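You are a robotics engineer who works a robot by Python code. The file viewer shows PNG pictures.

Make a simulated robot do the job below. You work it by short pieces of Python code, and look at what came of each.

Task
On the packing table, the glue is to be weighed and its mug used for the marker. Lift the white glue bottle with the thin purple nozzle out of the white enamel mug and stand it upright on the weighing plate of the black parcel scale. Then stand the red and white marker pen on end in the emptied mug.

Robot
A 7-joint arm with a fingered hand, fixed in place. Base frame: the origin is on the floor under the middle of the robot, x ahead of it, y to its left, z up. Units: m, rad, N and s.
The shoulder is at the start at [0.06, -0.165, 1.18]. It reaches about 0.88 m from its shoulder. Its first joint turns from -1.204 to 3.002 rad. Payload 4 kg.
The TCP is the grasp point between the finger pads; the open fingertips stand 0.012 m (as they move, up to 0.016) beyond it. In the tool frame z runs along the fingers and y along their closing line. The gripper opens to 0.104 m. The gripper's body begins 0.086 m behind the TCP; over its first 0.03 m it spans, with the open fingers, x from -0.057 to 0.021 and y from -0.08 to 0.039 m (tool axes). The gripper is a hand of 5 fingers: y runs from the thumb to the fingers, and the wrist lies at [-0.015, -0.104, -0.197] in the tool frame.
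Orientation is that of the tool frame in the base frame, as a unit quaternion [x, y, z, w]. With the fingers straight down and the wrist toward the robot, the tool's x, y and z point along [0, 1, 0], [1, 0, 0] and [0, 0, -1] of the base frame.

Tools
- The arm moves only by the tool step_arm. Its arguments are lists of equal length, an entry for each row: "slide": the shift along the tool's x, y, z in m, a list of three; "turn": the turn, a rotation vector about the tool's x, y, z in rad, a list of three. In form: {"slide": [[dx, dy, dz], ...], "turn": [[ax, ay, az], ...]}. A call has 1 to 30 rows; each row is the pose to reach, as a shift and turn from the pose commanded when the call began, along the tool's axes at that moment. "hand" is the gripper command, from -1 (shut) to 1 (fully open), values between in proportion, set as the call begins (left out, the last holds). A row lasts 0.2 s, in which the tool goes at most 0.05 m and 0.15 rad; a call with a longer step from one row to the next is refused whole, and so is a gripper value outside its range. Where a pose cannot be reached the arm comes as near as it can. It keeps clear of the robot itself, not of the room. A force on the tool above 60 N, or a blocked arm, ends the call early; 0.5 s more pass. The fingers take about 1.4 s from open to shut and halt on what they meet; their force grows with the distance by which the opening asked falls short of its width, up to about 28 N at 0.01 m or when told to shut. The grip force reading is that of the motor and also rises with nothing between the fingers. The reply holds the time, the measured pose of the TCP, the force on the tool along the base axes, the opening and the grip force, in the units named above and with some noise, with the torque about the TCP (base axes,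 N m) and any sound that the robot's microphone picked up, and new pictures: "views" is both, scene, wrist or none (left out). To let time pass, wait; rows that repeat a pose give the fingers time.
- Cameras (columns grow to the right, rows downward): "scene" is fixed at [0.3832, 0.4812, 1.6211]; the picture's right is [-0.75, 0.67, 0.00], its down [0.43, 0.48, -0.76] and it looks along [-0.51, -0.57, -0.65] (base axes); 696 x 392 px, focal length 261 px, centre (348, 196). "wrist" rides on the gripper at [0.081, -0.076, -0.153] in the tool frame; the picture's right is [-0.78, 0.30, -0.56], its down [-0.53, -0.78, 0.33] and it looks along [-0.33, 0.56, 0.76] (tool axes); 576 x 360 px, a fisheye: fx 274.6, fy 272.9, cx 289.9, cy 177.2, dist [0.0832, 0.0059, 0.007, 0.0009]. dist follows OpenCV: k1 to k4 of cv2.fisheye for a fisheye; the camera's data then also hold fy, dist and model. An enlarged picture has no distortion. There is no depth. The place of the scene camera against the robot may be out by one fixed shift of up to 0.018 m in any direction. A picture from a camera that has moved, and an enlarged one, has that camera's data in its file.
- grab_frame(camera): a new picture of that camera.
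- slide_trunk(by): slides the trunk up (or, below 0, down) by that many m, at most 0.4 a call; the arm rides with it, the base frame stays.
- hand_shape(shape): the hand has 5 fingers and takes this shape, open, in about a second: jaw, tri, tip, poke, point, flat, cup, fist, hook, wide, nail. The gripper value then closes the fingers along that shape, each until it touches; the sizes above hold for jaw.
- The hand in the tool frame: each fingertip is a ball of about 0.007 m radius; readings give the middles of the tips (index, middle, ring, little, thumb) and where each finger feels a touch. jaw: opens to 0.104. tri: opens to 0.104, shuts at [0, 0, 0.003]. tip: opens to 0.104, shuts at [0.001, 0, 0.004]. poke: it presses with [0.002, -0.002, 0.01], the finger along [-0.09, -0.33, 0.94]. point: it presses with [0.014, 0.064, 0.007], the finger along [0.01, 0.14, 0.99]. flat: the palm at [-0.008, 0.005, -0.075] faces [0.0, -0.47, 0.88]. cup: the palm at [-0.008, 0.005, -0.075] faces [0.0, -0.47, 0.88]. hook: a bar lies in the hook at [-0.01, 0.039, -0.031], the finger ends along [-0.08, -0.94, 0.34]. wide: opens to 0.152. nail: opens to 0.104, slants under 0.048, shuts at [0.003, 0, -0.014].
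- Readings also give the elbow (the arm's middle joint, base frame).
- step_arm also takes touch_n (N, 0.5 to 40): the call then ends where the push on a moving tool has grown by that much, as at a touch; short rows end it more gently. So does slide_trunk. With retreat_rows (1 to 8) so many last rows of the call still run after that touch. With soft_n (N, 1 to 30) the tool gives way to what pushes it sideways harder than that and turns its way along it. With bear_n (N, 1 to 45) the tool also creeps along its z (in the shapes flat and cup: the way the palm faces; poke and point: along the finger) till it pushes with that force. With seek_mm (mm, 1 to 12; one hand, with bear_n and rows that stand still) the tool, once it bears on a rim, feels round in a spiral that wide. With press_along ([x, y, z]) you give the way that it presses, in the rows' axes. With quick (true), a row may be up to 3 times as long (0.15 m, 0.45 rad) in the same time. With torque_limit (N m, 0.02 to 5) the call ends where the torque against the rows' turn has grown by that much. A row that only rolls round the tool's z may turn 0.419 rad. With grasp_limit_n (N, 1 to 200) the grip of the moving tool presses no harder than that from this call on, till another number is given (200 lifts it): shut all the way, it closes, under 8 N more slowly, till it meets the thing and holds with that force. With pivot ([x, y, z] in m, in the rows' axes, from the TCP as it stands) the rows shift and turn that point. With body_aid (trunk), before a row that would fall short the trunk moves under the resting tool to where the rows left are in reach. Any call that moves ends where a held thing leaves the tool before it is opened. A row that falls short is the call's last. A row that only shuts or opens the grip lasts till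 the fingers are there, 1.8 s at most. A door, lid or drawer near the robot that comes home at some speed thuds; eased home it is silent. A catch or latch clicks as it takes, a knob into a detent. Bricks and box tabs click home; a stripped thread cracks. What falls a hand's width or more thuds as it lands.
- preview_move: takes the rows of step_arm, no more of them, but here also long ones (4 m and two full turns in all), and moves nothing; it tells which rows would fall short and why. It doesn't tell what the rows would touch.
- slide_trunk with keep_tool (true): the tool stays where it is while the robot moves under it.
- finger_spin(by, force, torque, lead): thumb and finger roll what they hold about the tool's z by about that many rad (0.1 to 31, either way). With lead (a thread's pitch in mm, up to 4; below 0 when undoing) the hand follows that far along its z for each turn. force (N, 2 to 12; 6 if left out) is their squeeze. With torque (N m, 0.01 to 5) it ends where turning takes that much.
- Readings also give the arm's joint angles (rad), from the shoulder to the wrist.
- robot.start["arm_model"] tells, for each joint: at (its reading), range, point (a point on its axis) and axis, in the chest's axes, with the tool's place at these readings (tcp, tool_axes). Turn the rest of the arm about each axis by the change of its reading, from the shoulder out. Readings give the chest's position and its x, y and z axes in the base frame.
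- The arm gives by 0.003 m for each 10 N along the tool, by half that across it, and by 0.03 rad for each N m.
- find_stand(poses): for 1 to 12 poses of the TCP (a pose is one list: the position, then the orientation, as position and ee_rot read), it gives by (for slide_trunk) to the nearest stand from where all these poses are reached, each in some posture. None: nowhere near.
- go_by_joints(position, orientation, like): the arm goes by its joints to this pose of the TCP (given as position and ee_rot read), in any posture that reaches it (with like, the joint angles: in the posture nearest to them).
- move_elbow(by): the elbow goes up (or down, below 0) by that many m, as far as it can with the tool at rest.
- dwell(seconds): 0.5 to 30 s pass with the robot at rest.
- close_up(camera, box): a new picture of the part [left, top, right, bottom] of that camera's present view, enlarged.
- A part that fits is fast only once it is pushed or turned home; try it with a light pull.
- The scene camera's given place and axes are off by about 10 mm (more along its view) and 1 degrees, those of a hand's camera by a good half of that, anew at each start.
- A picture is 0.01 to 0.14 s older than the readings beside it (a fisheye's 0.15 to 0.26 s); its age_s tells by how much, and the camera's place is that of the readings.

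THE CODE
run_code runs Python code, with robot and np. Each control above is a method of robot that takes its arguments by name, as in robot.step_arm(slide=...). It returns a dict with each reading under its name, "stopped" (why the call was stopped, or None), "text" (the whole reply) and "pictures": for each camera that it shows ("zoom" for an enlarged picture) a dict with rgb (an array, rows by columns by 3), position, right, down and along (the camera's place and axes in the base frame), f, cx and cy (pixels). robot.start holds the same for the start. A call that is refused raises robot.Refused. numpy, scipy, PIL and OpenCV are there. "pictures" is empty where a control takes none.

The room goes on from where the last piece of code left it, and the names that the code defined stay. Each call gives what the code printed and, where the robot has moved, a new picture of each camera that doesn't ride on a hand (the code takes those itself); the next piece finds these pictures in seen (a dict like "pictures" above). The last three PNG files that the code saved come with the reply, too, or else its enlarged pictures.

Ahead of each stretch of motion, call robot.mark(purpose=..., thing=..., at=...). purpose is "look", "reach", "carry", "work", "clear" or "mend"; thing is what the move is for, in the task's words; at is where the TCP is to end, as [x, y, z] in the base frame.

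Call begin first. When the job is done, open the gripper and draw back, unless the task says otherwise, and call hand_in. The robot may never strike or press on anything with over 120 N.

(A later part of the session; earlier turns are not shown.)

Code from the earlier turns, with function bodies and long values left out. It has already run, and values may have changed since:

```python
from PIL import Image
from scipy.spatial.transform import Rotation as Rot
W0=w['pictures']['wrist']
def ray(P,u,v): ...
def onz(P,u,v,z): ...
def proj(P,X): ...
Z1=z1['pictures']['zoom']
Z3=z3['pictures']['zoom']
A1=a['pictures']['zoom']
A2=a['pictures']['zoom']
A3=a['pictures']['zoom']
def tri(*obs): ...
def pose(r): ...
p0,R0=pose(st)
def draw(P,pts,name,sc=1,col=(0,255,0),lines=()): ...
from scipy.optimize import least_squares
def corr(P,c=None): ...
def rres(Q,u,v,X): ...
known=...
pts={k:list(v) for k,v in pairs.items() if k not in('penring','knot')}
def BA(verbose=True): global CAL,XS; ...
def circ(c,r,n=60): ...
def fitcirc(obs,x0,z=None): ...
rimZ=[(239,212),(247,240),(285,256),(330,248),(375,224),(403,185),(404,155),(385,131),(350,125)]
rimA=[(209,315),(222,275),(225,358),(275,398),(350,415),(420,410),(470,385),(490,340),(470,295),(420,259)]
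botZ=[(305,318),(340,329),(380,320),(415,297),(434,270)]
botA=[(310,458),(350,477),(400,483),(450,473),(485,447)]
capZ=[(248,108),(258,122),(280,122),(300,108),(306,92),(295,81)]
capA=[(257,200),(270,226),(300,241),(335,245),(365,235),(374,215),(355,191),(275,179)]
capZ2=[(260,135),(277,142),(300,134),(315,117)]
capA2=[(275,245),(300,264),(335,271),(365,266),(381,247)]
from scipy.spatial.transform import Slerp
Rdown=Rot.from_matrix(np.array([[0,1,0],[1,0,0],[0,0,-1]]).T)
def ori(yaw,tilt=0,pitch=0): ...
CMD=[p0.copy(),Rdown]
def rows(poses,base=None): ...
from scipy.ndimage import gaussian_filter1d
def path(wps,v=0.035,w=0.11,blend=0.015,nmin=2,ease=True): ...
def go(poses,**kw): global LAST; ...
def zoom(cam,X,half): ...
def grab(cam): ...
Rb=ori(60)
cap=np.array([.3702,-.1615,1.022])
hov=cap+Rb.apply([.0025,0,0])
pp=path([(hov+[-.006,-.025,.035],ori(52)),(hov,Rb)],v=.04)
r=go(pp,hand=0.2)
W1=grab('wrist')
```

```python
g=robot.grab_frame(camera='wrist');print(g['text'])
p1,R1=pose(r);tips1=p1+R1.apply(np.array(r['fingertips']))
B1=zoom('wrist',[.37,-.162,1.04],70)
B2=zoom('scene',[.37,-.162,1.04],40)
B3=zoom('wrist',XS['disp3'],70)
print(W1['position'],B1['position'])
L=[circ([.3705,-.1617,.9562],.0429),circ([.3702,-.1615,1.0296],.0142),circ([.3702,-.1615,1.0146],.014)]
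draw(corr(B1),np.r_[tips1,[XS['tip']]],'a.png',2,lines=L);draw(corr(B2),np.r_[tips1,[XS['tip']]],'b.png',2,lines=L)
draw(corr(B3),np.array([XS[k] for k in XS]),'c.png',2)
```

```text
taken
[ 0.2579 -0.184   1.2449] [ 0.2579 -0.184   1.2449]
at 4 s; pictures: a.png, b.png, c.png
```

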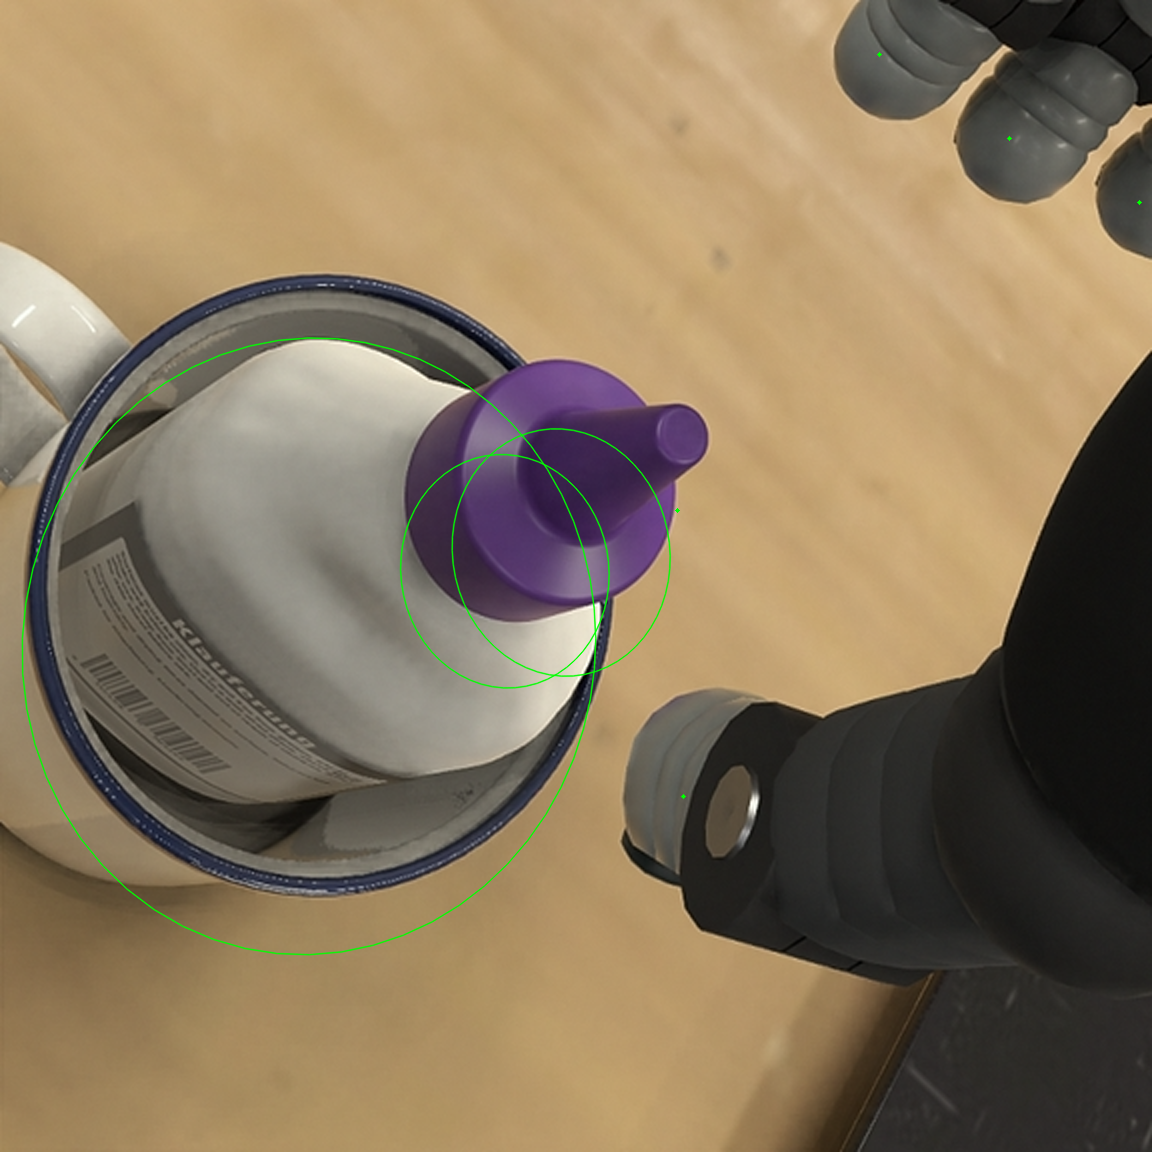

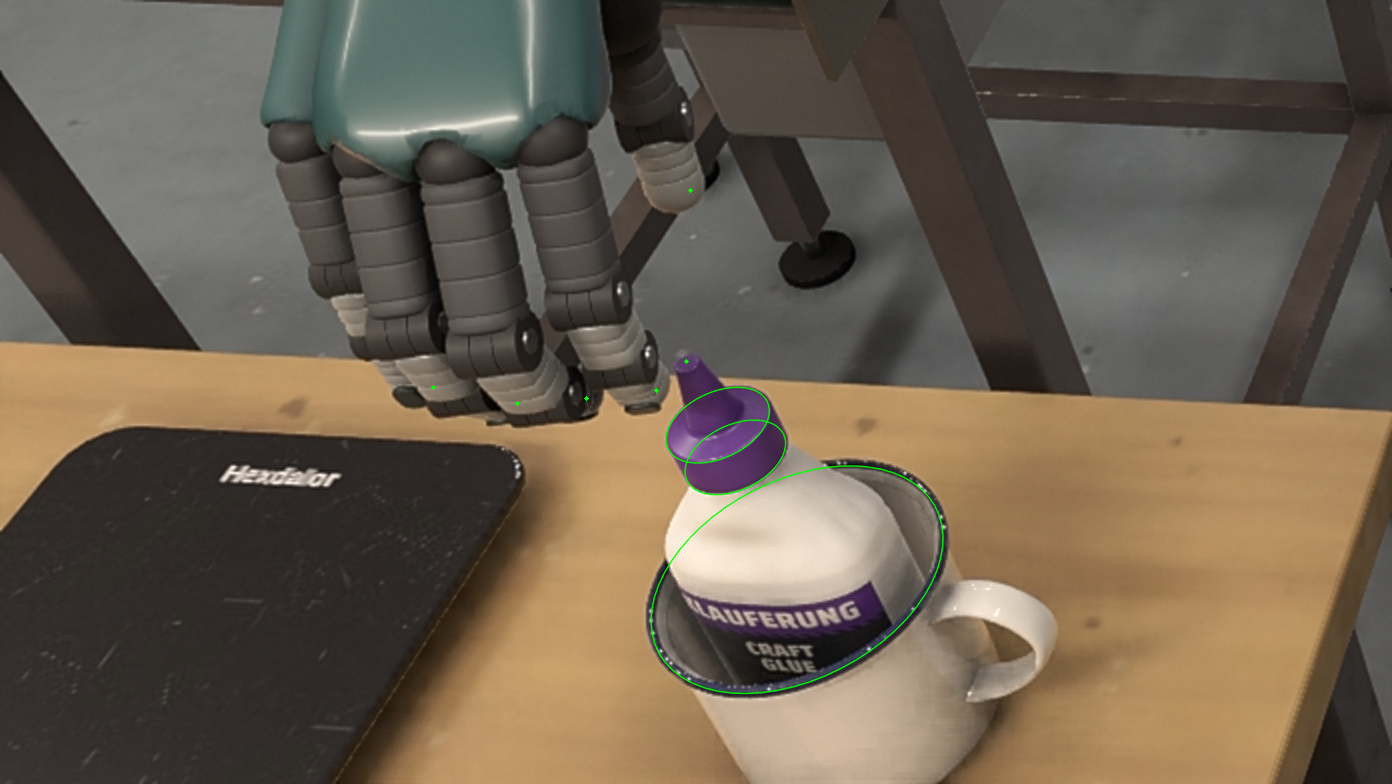

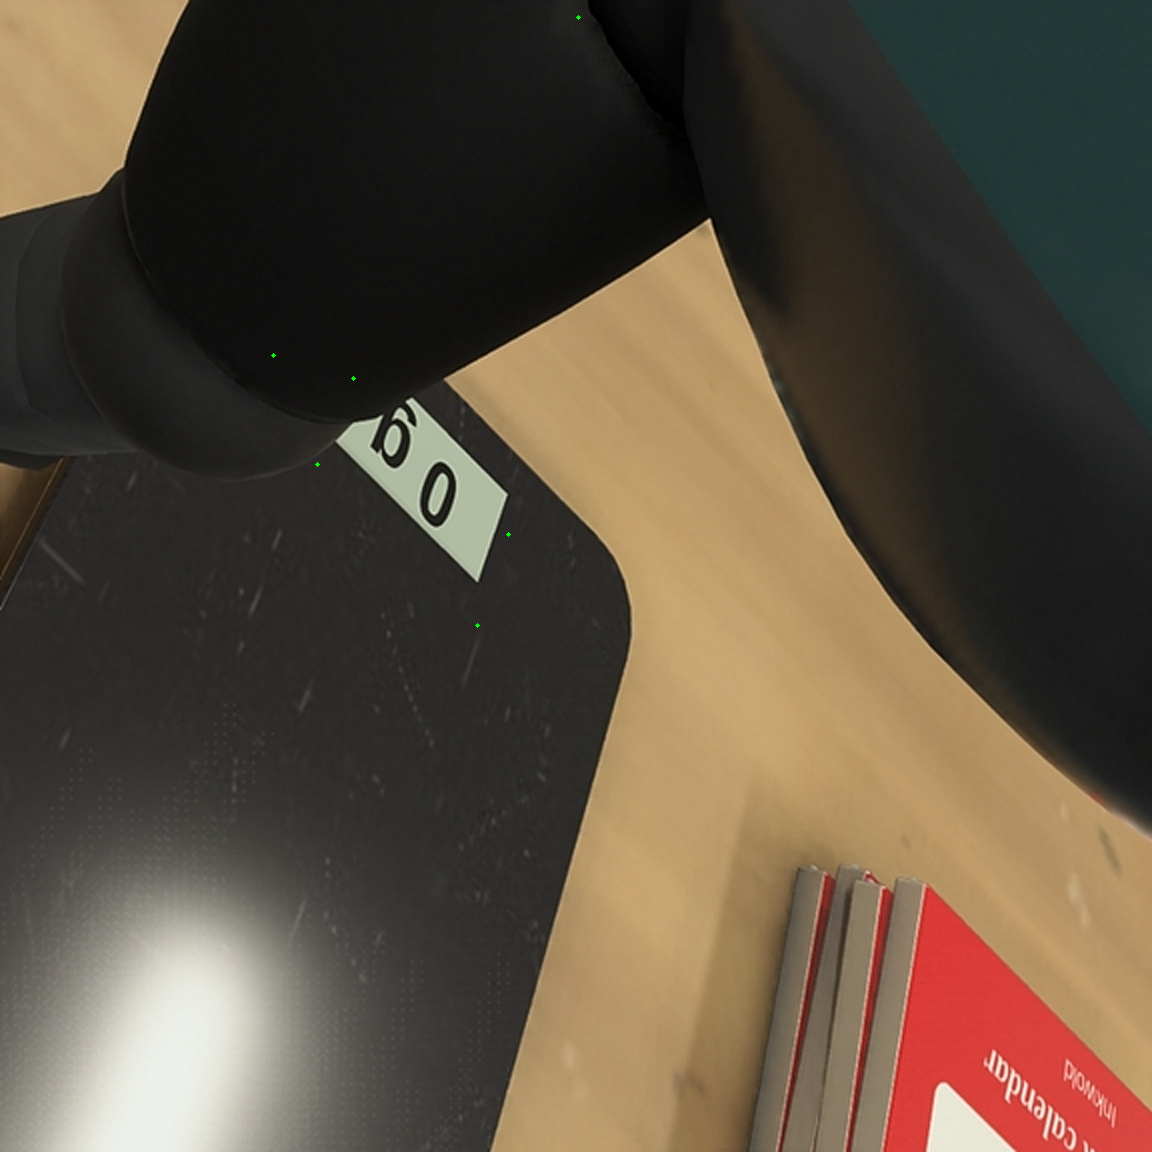

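```python
pts['tip']+= [(B1,341.5,218.5),(B2,343.5,181)]
pts['disp2']+=[(B3,239.5,291)];pts['disp3']+=[(B3,254,247.5)]
pts['knot']=[(Z1,360,103),(W0,120,200.3),(W1,183,347)]
pts['knot2']=[(Z1,491,217),(B2,546,311.5),(W1,156,241.5)]
pts['corner']=[(Z1,665,96),(W1,52,252)]
known+=[(B1,447,29,tips1[0],.0012),(B1,510,69,tips1[1],.0012),(B2,335.5,91,tips1[4],.002),(B2,321,192,tips1[0],.002)]
BA()
print(Rot.from_matrix(np.array([W0['right'],W0['down'],W0['along']]).T).inv().apply(p0-W0['position']),Rot.from_matrix(np.array([W1['right'],W1['down'],W1['along']]).T).inv().apply(p1-W1['position']))
print(R0.inv().apply(W0['position']-p0),R1.inv().apply(W1['position']-p1))
```

```text
cost 12.431209412859065 CAL [-0.0036 -0.0043 -0.0071 -0.0026 -0.0059 -0.0027  0.0006  0.0026 -0.0099
 -0.0018 -0.0162  0.0008]
tip [ 0.3681 -0.1548  1.0584] sd [0.001  0.0008 0.0014] [np.float64(0.4), np.float64(0.2), np.float64(0.5), np.float64(0.4)]
T [ 0.5751 -0.2108  0.899 ] sd [0.0026 0.0015 0.0025] [np.float64(0.1), np.float64(0.1)]
disp1 [ 0.5845 -0.2367  0.8973] sd [0.0027 0.0015 0.0024] [np.float64(1.1), np.float64(1.0)]
disp2 [ 0.6277 -0.2798  0.8973] sd [0.003  0.0016 0.0024] [np.float64(0.3), np.float64(0.6), np.float64(0.6)]
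disp3 [ 0.6449 -0.2626  0.8974] sd [0.0031 0.0016 0.0024] [np.float64(0.4), np.float64(0.4), np.float64(0.2)]
disp4 [ 0.6019 -0.2196  0.8969] sd [0.0028 0.0016 0.0024] [np.float64(1.0), np.float64(0.7)]
hex [ 0.4897 -0.3752  0.8973] sd [0.0022 0.0015 0.0024] [np.float64(0.1), np.float64(0.1)]
penlogo [ 0.7251 -0.1344  0.8953] sd [0.0037 0.002  0.0027] [np.float64(0.2), np.float64(0.2)]
knot [ 0.323  -0.2782  0.8793] sd [0.0013 0.0009 0.0028] [np.float64(0.2), np.float64(0.5), np.float64(0.7)]
knot2 [ 0.2976 -0.1409  0.8776] sd [0.0011 0.0011 0.0027] [np.float64(0.4), np.float64(0.4), np.float64(0.1)]
corner [ 0.1703 -0.1547  0.8759] sd [0.0012 0.0012 0.0032] [np.float64(0.2), np.float64(0.2)]
[np.float64(1.0), np.float64(1.6), np.float64(0.9), np.float64(0.9), np.float64(0.4), np.float64(2.3), np.float64(1.0), np.float64(0.7), np.float64(2.3), np.float64(0.9)]
[0.00235312 0.03378801 0.18359655] [0.00128185 0.03360042 0.18510702]
[ 0.0811 -0.0766 -0.1497] [ 0.08087482 -0.07737509 -0.15122037]
at 4 s; pictures: none, as the robot has not moved
```

```python
h=lambda L:[(u/2-.25,v/2-.25) for u,v in L]
rimB=h([(320,284),(200,312),(100,395),(45,520),(40,640),(90,770),(190,858),(320,886),(450,857),(550,770),(598,660),(430,300),(500,350)])
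capB=h([(558,360),(500,378),(463,440),(470,515),(520,582),(580,603),(640,580),(675,500),(620,380)])
capB2=h([(420,435),(406,500),(430,570),(480,613),(530,620)])
rim,e=fitcirc([(Z1,rimZ),(A1,rimA),(B1,rimB)],[.36,-.16,.96,.04]);print(rim,e)
ct,e=fitcirc([(Z1,capZ),(A1,capA),(B1,capB)],[.36,-.16,1.02,.017]);print(ct,e)
cb,e=fitcirc([(Z1,capZ2),(A1,capA2),(B1,capB2)],[.36,-.16,1.0,.017]);print(cb,e)
print(fitcirc([(Z1,botZ),(A1,botA)],[.36,-.16,.88,.04]))
print('cmd',CMD[0],'meas',p1, (CMD[1].inv()*R1).as_rotvec())
print(robot.preview_move(slide=[[0,0,0]],turn=[[0,0,0]])['text']); print(tips1.round(4))
```

```text
[ 0.36854366 -0.1545599   0.95696893  0.04350593] 0.001057858324566223
[ 0.36867672 -0.15453408  1.03077331  0.01440841] 0.000826361703207653
[ 0.36845346 -0.15469014  1.01577955  0.01432712] 0.00045376369131056374
(array([ 0.36866258, -0.15541888,  0.87803106,  0.0399769 ]), np.float64(0.0007308590085155081))
cmd [ 0.36803494 -0.16025     1.092     ] meas [ 0.3665 -0.1568  1.0937] [-0.00334566  0.00296677  0.00031115]
every row is in reach
fingertips at the last pose, as now bent (base frame): [[0.382, -0.123, 1.087], [0.397, -0.131, 1.087], [0.411, -0.138, 1.091], [0.425, -0.144, 1.103], [0.349, -0.191, 1.088]]
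[[ 0.3802 -0.1206  1.0893]
 [ 0.3951 -0.1292  1.0903]
 [ 0.4094 -0.1365  1.0933]
 [ 0.4237 -0.1423  1.1059]
 [ 0.3467 -0.1897  1.0908]]
at 4 s; pictures: scene
```

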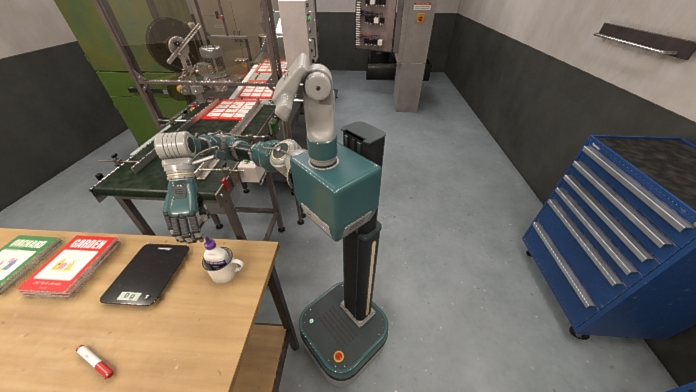

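```python
cap=np.array([.3686,-.1546,1.023])
tg=np.array([.3671,-.1543,1.0258])
robot.mark(purpose='reach',thing='white glue bottle',at=tg.tolist())
r=go(path([(tg+[0,0,.03],Rb),(tg,Rb)],v=.02,blend=.008),hand=-0.05)
p2,R2=pose(r);tips2=p2+R2.apply(np.array(r['fingertips']))
C1=zoom('wrist',cap,70);C2=zoom('scene',cap,35)
L=[circ(rim[:3],rim[3]),circ(ct[:3],ct[3]),circ(cb[:3],cb[3])]
draw(corr(C1),np.r_[tips2,[XS['tip']]],'a.png',2,lines=L);draw(corr(C2),np.r_[tips2,[XS['tip']]],'b.png',2,lines=L)
print(R2.inv().apply(cap-p2),R2.inv().apply(C1['position']-p2))
```

```text
clock: 5.1
position: [0.3665, -0.1511, 1.024]
ee_rot: [0.259, 0.966, 0.002, -0.001]
force: [1.1, 0.5, 0.1]
moment: [-0.01, 0.01, -0.01]
grip_width: 0.0497
grip_force: 0.1
shape: jaw
fingertips: [[0.0061, 0.0317, 0.0041], [-0.0106, 0.0321, 0.0035], [-0.0268, 0.0326, -0.0004], [-0.0418, 0.0343, -0.012], [0.0002, -0.0335, 0.0031]]
joint angles: [0.812, 1.307, -0.567, 2.386, 1.669, -1.234, -0.052]
elbow: [0.1415, -0.4915, 1.1245]
joints allow a turn about the tool's z of: [0.349, -3.316]
trunk travel left (down, up): [-0.675, 0.235]
chest position: [0.002, -0.0043, 1.1811]
chest axes: [[1.0, 0.0, -0.0013], [0.0, 1.0, 0.0033], [0.0013, -0.0033, 1.0]]
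[-0.00357221 -0.00198329  0.00098278] [ 0.08102254 -0.07791987 -0.15172176]
at 5 s; pictures: scene, a.png, b.png
```

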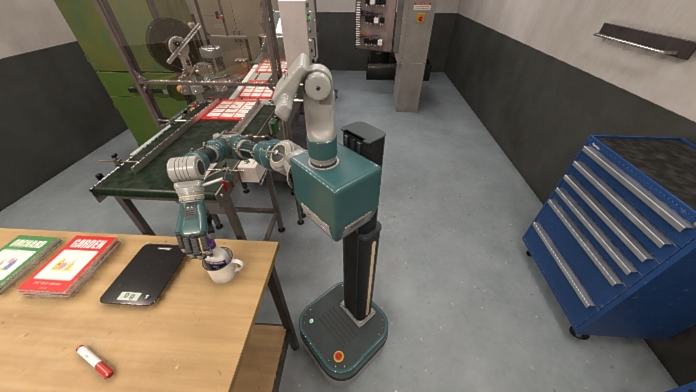

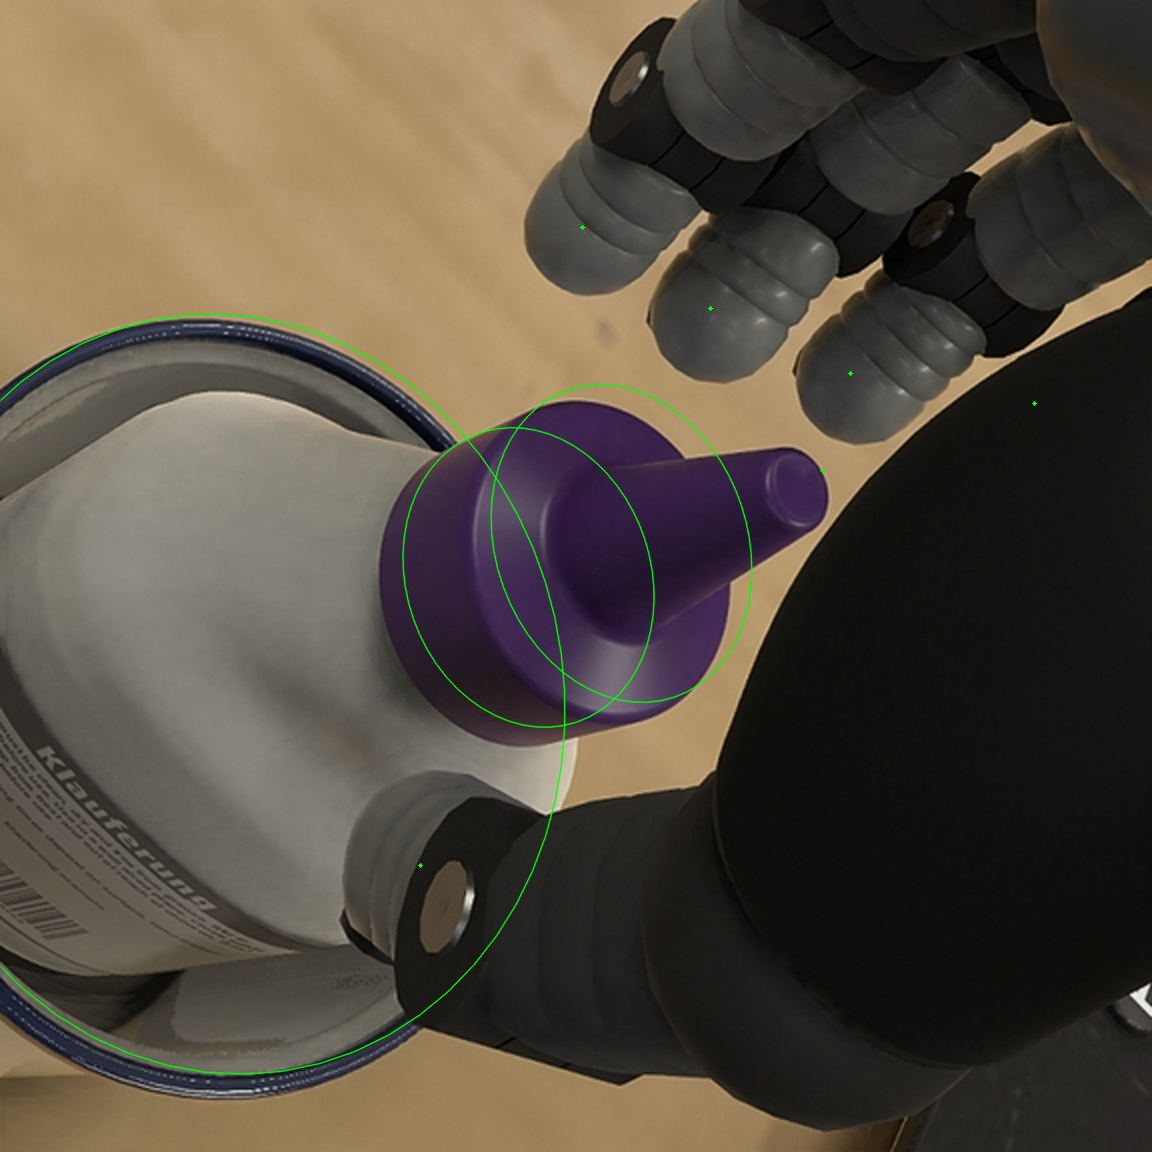

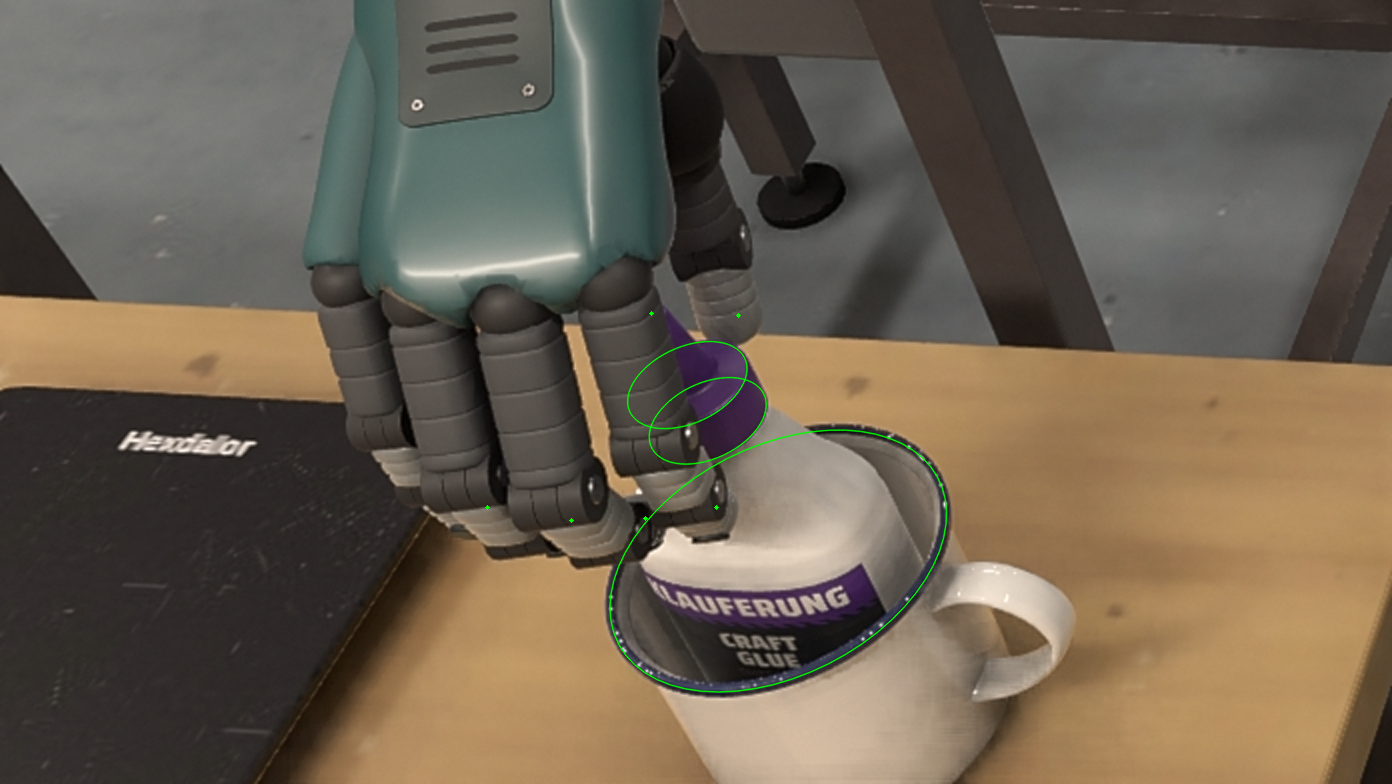

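```python
tg2=CMD[0]+Rb.apply([0,-.002,-.0008])
robot.mark(purpose='reach',thing='white glue bottle',at=tg2.tolist())
r=go([(tg2,Rb)]*5,hand=-1,grasp_limit_n=16)
p3,R3=pose(r);tips3=p3+R3.apply(np.array(r['fingertips']))
C1=zoom('wrist',cap,70);C2=zoom('scene',cap,35)
draw(corr(C1),np.r_[tips3,[XS['tip']]],'a.png',2,lines=L);draw(corr(C2),np.r_[tips3,[XS['tip']]],'b.png',2,lines=L)
```

```text
clock: 6.6
position: [0.3662, -0.1533, 1.0271]
ee_rot: [0.259, 0.966, 0.002, -0.001]
force: [-0.2, -0.5, -0.1]
mean force: [-0.16, -0.1, 0.55]
moment: [-0.01, -0.02, 0.04]
grip_width: 0.0222
grip_force: 11.2
shape: jaw
fingertips: [[0.0066, 0.0147, 0.0038], [-0.0115, 0.0157, 0.0039], [-0.0271, 0.0122, 0.0013], [-0.0427, 0.013, -0.0115], [-0.0002, -0.0245, 0.0031]]
touch: [[0.0033, 0.01, 0.0049], [-0.0077, 0.0103, 0.0058], -, -, [-0.0005, -0.0173, 0.0041]]
joint angles: [0.81, 1.319, -0.562, 2.386, 1.681, -1.23, -0.061]
elbow: [0.1415, -0.4909, 1.1268]
joints allow a turn about the tool's z of: [0.349, -3.316]
trunk travel left (down, up): [-0.675, 0.235]
chest position: [0.002, -0.0041, 1.1811]
chest axes: [[1.0, 0.0, -0.0014], [0.0, 1.0, 0.0032], [0.0014, -0.0032, 1.0]]
at 7 s; pictures: scene, a.png, b.png
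```

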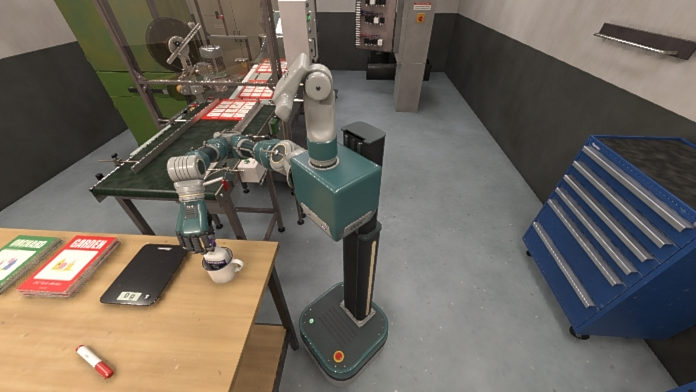

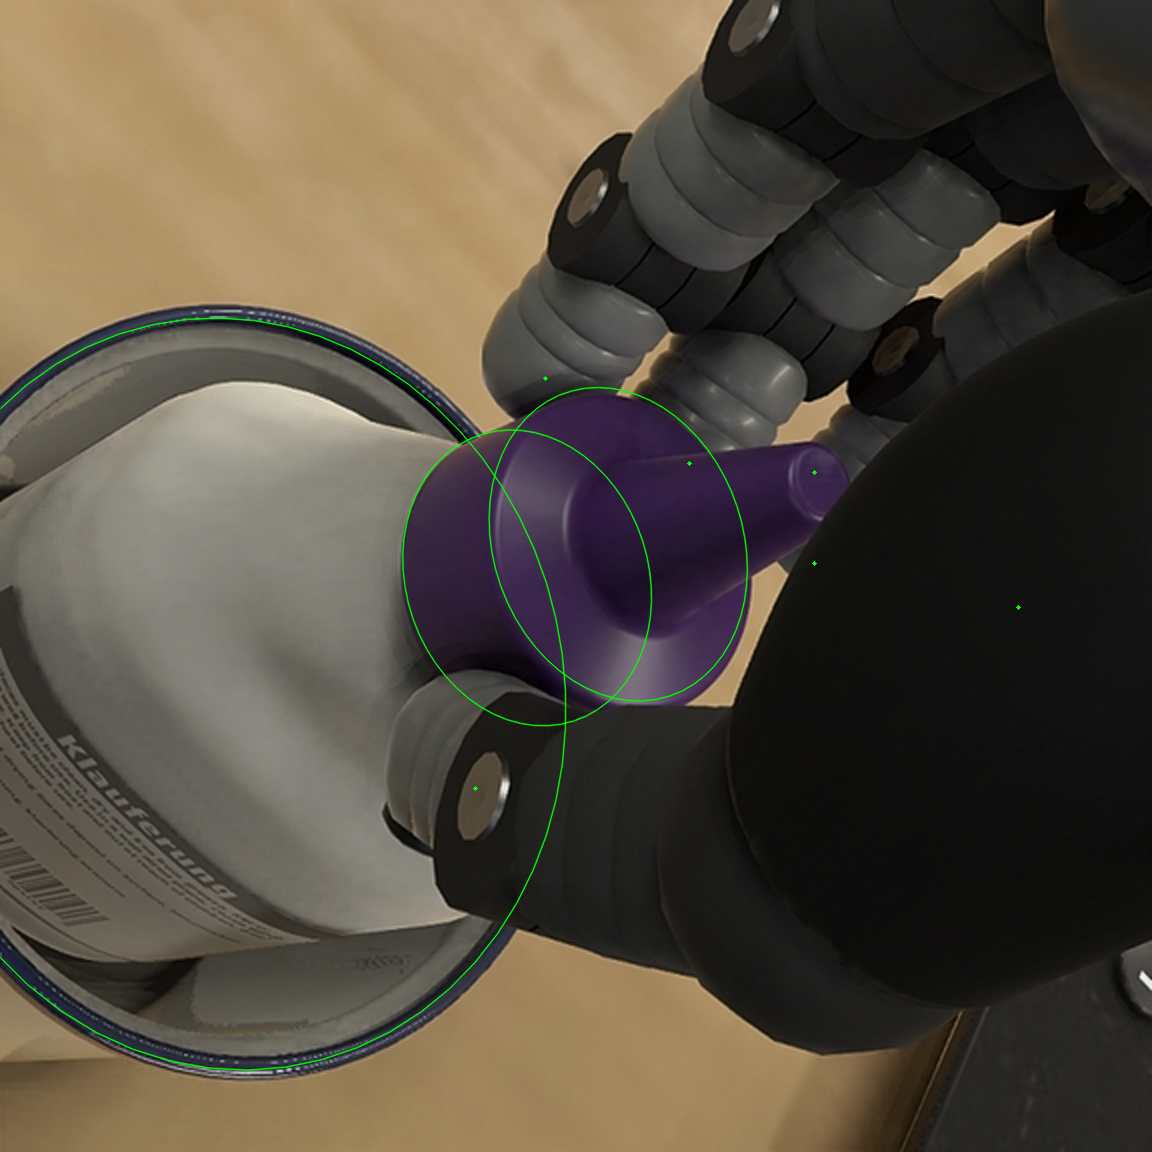

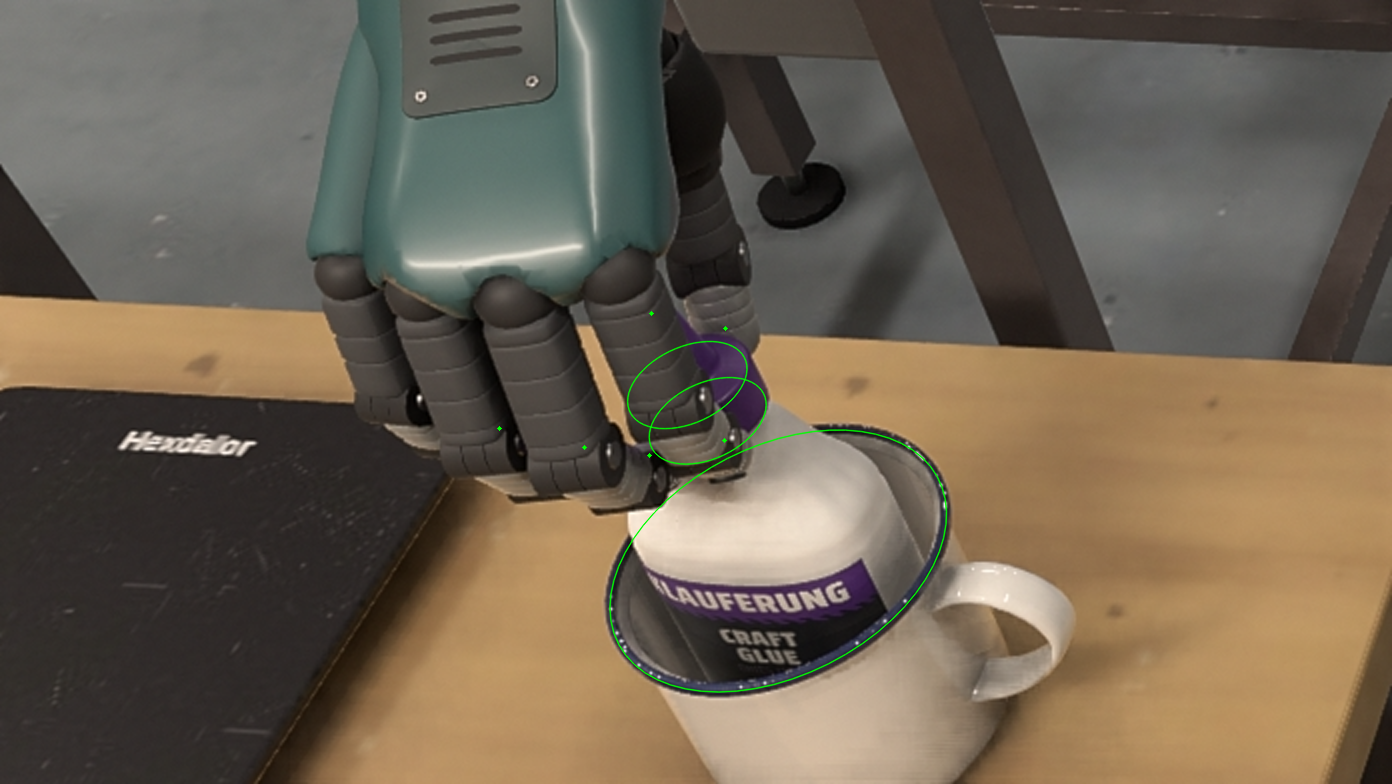

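```python
up=CMD[0]+[0,0,.10]
robot.mark(purpose='carry',thing='white glue bottle',at=up.tolist())
r=go(path([(up,Rb)],v=.018))
p4,R4=pose(r)
C1=zoom('wrist',cap+[0,0,.06],90);C2=zoom('scene',cap+[0,0,.0],(70,45))
draw(corr(C1),None,'a.png',2,lines=L[:1]);draw(corr(C2),None,'b.png',2,lines=L[:1])
```

```text
clock: 8.6
position: [0.3665, -0.1532, 1.1257]
ee_rot: [0.259, 0.966, 0.004, -0.001]
force: [0.4, -0.4, -2.5]
moment: [-0.02, 0.01, -0.02]
grip_width: 0.0163
grip_force: 16.7
shape: jaw
fingertips: [[0.0066, 0.0155, 0.0048], [-0.0115, 0.0157, 0.0039], [-0.0274, 0.0086, -0.0001], [-0.0433, 0.0103, -0.0127], [0.0005, -0.0202, 0.0034]]
touch: [[0.0037, 0.0108, 0.0045], [-0.0089, 0.0117, 0.0034], -, -, [-0.0011, -0.0158, 0.0026]]
joint angles: [1.143, 1.18, -0.513, 2.278, 1.864, -1.522, 0.056]
elbow: [0.1943, -0.4744, 1.1379]
joints allow a turn about the tool's z of: [3.142, -3.142]
trunk travel left (down, up): [-0.675, 0.235]
chest position: [0.0025, -0.0043, 1.1813]
chest axes: [[1.0, 0.0, -0.0018], [0.0, 1.0, 0.0034], [0.0018, -0.0034, 1.0]]
at 9 s; pictures: scene, a.png, b.png
```

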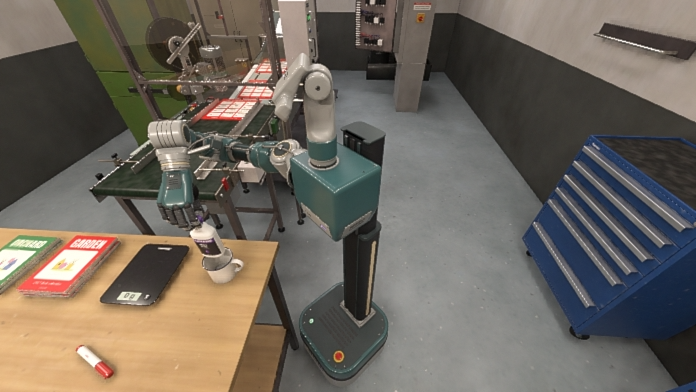

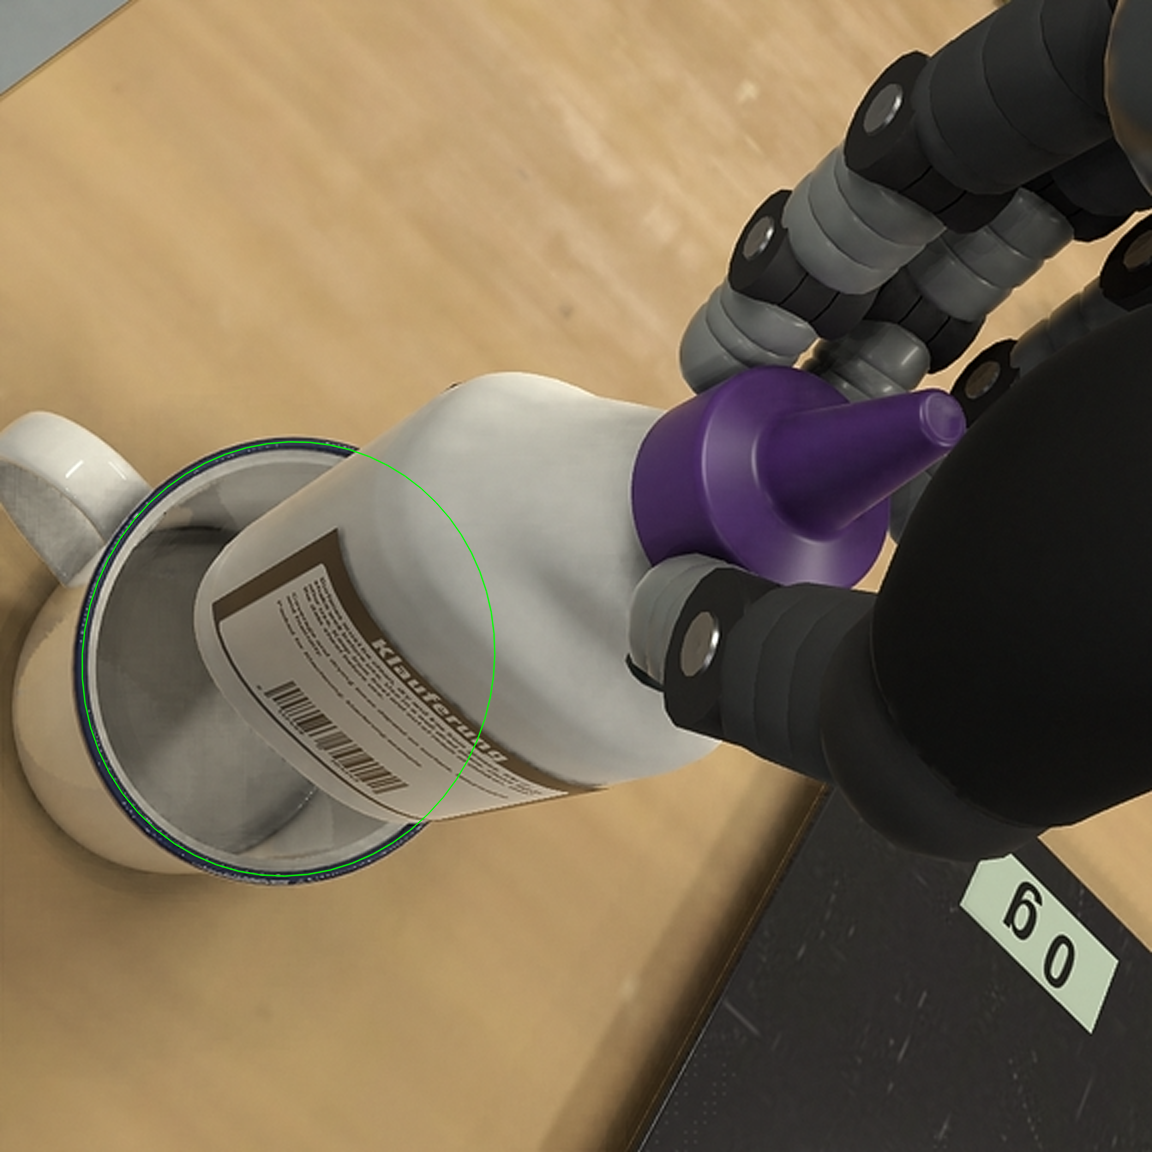

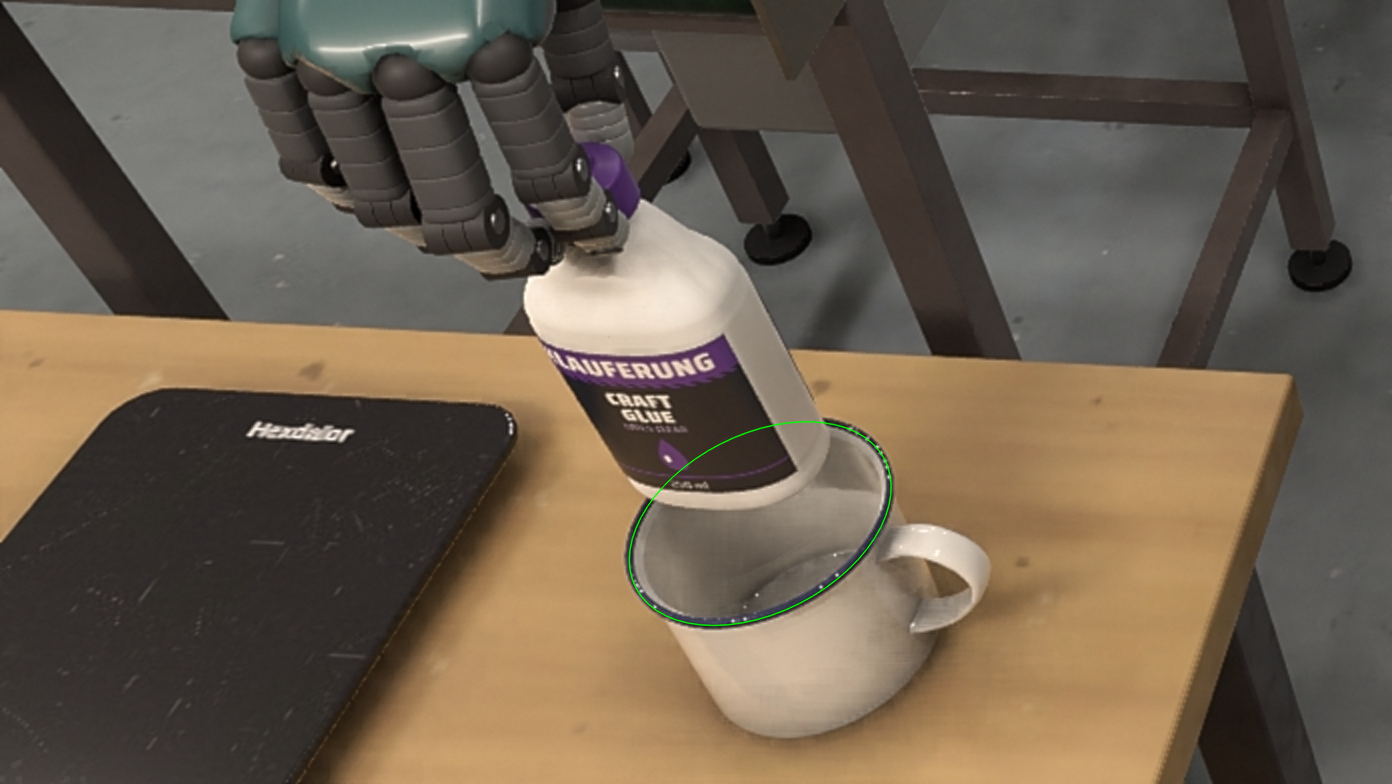

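```python
def plane(P,a,b):
    Q=corr(P);n=np.cross(ray(Q,*a)[1],ray(Q,*b)[1]);return n/np.linalg.norm(n)
n1=plane(C2,*h([(724,335),(797,472)]));n2=plane(C1,*h([(336,528),(213,605)]))
ax=np.cross(n1,n2);ax/=np.linalg.norm(ax)*np.sign(ax[2]);print(n1,n2,ax,np.degrees(np.arccos(ax[2])))
sc=np.array([onz(corr(A2),u,v,.8973) for u,v in [(55,78),(397,108),(530,485),(195,537)]]);print(sc.round(3),sc.mean(0))
print(R4.apply([0,0,1]))
```

```text
[ 0.99891156 -0.04552195 -0.01017098] [-0.48055801  0.87640024 -0.03141041] [0.01210636 0.04244364 0.99902551] 2.5296542220325158
[[ 0.571 -0.176  0.897]
 [ 0.688 -0.291  0.897]
 [ 0.533 -0.447  0.897]
 [ 0.417 -0.332  0.897]] [ 0.55237967 -0.31166451  0.8973    ]
[ 1.39964449e-04  8.24390605e-03 -9.99966009e-01]
at 9 s; pictures: none, as the robot has not moved
```

```python
fix=Rot.from_rotvec(np.cross(ax,[0,0,1]))
Rs_=Rot.from_euler('z',-12,degrees=True)*fix*Rb
above=np.array([.549,-.314,1.058])
mid=CMD[0]+(above-CMD[0])*.5;mid[2]=CMD[0][2]
Rm=Slerp([0,1],Rot.concatenate([Rb,Rs_]))(.5)
pp=path([(mid,Rm),(above+[-.004,.004,.018],Rs_),(above,Rs_)],v=.03,blend=.015)
print(len(pp),robot.preview_move(**rows(pp))['text'][:60])
robot.mark(purpose='carry',thing='white glue bottle',at=[.549,-.314,1.043])
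r=go(pp)
p5,R5=pose(r)
D1=zoom('wrist',p5-[0,0,.07],90);D2=zoom('scene',p5-[0,0,.09],(70,45))
draw(corr(D1),None,'a.png',2);draw(corr(D2),None,'b.png',2)
```

```text
11 every row is in reach
fingertips at the last pose, as now be
clock: 10.2
position: [0.4553, -0.231, 1.1253]
ee_rot: [0.308, 0.951, 0.008, 0.003]
force: [-0.8, -0.3, 0.3]
moment: [0.01, 0.03, 0.0]
grip_width: 0.0009
grip_force: 0.2
shape: jaw
fingertips: [[0.0059, 0.0039, 0.0041], [-0.011, 0.0073, 0.0038], [-0.0271, 0.0039, -0.0004], [-0.0429, 0.0051, -0.0121], [0.0007, -0.0102, 0.0033]]
joint angles: [1.103, 1.176, -0.522, 1.948, 1.778, -1.555, -0.199]
elbow: [0.193, -0.4766, 1.1331]
joints allow a turn about the tool's z of: [3.316, -2.618]
trunk travel left (down, up): [-0.675, 0.235]
chest position: [0.0017, -0.0037, 1.1813]
chest axes: [[1.0, -0.0001, -0.0011], [0.0001, 1.0, 0.0028], [0.0011, -0.0028, 1.0]]
stopped in row 7: the held thing left the tool; the commanded pose is now the measured one
at 10 s; pictures: scene, a.png, b.png
```

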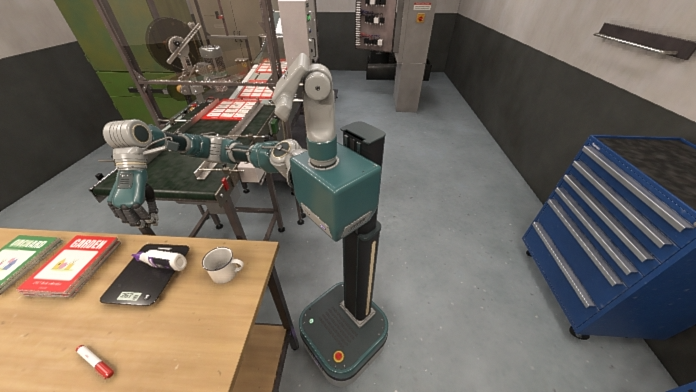

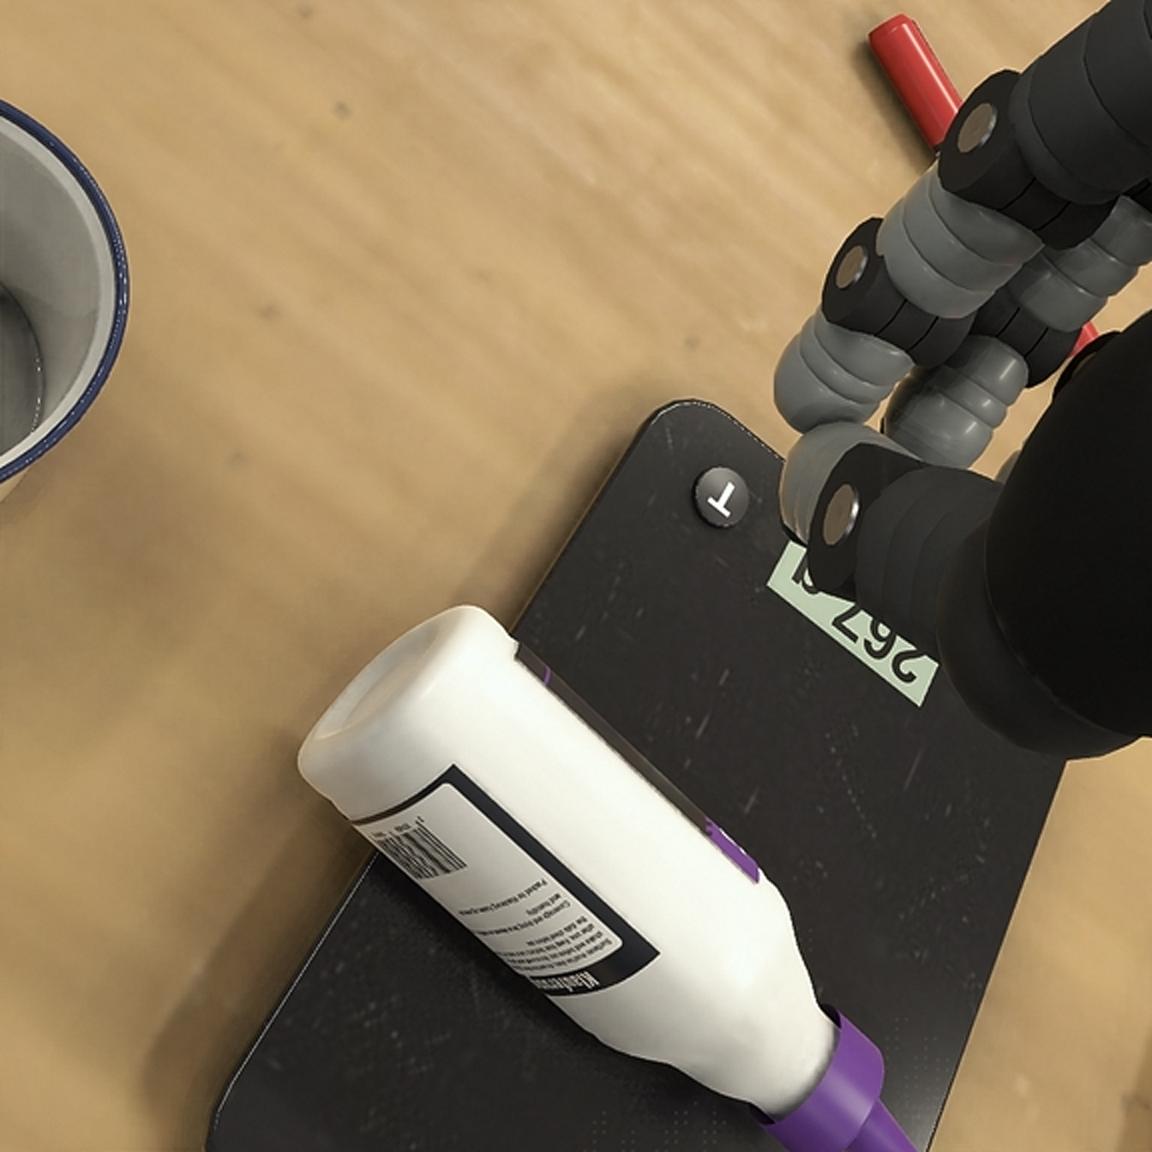

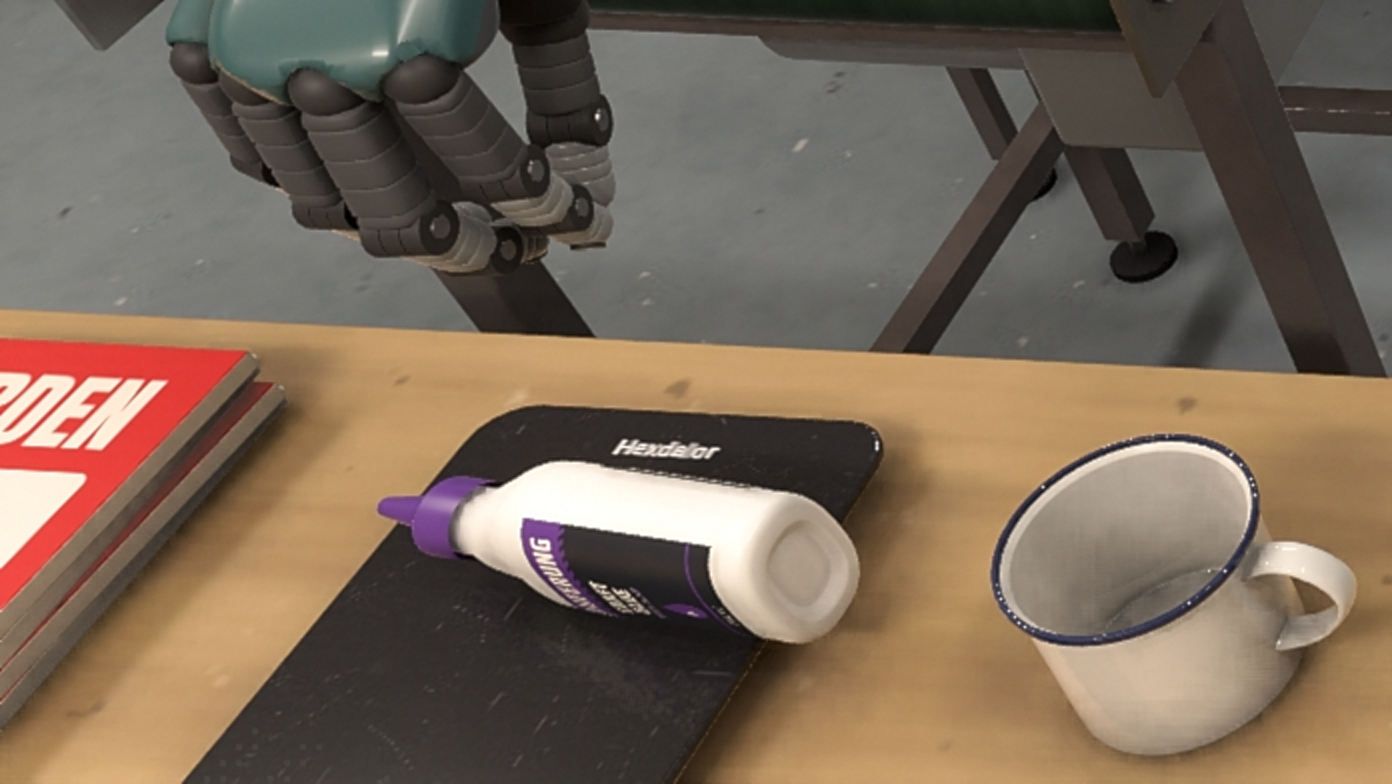

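```python
tipT=R3.inv().apply(XS['tip']-p3)
print('tip in tool before lift',tipT,'predicted px after lift',proj(corr(C1),p4+R4.apply(tipT))*2,' seen (942,418)')
for dz in (0.002,0.004,0.006): print(dz,proj(corr(C1),p4+R4.apply(tipT+[0,0,dz]))*2)
bc=np.array([.52,-.32,.93])
E1=zoom('wrist',bc,85);E2=zoom('scene',bc,(40,25));E3=zoom('scene',[.47,-.26,.9],(80,45))
W5=grab('wrist')
draw(corr(E1),None,'a.png',2);draw(corr(E2),None,'b.png',2)
draw(corr(E3),np.array([XS[k] for k in XS]),'c.png',2,lines=L[:1])
```

```text
tip in tool before lift [-0.00230609 -0.00019054 -0.03125846] predicted px after lift [[924.70522199 415.35850466]]  seen (942,418)
0.002 [[912.99599349 419.58602798]]
0.004 [[901.492701   423.73919975]]
0.006 [[890.18995903 427.81996436]]
at 10 s; pictures: a.png, b.png, c.png
```

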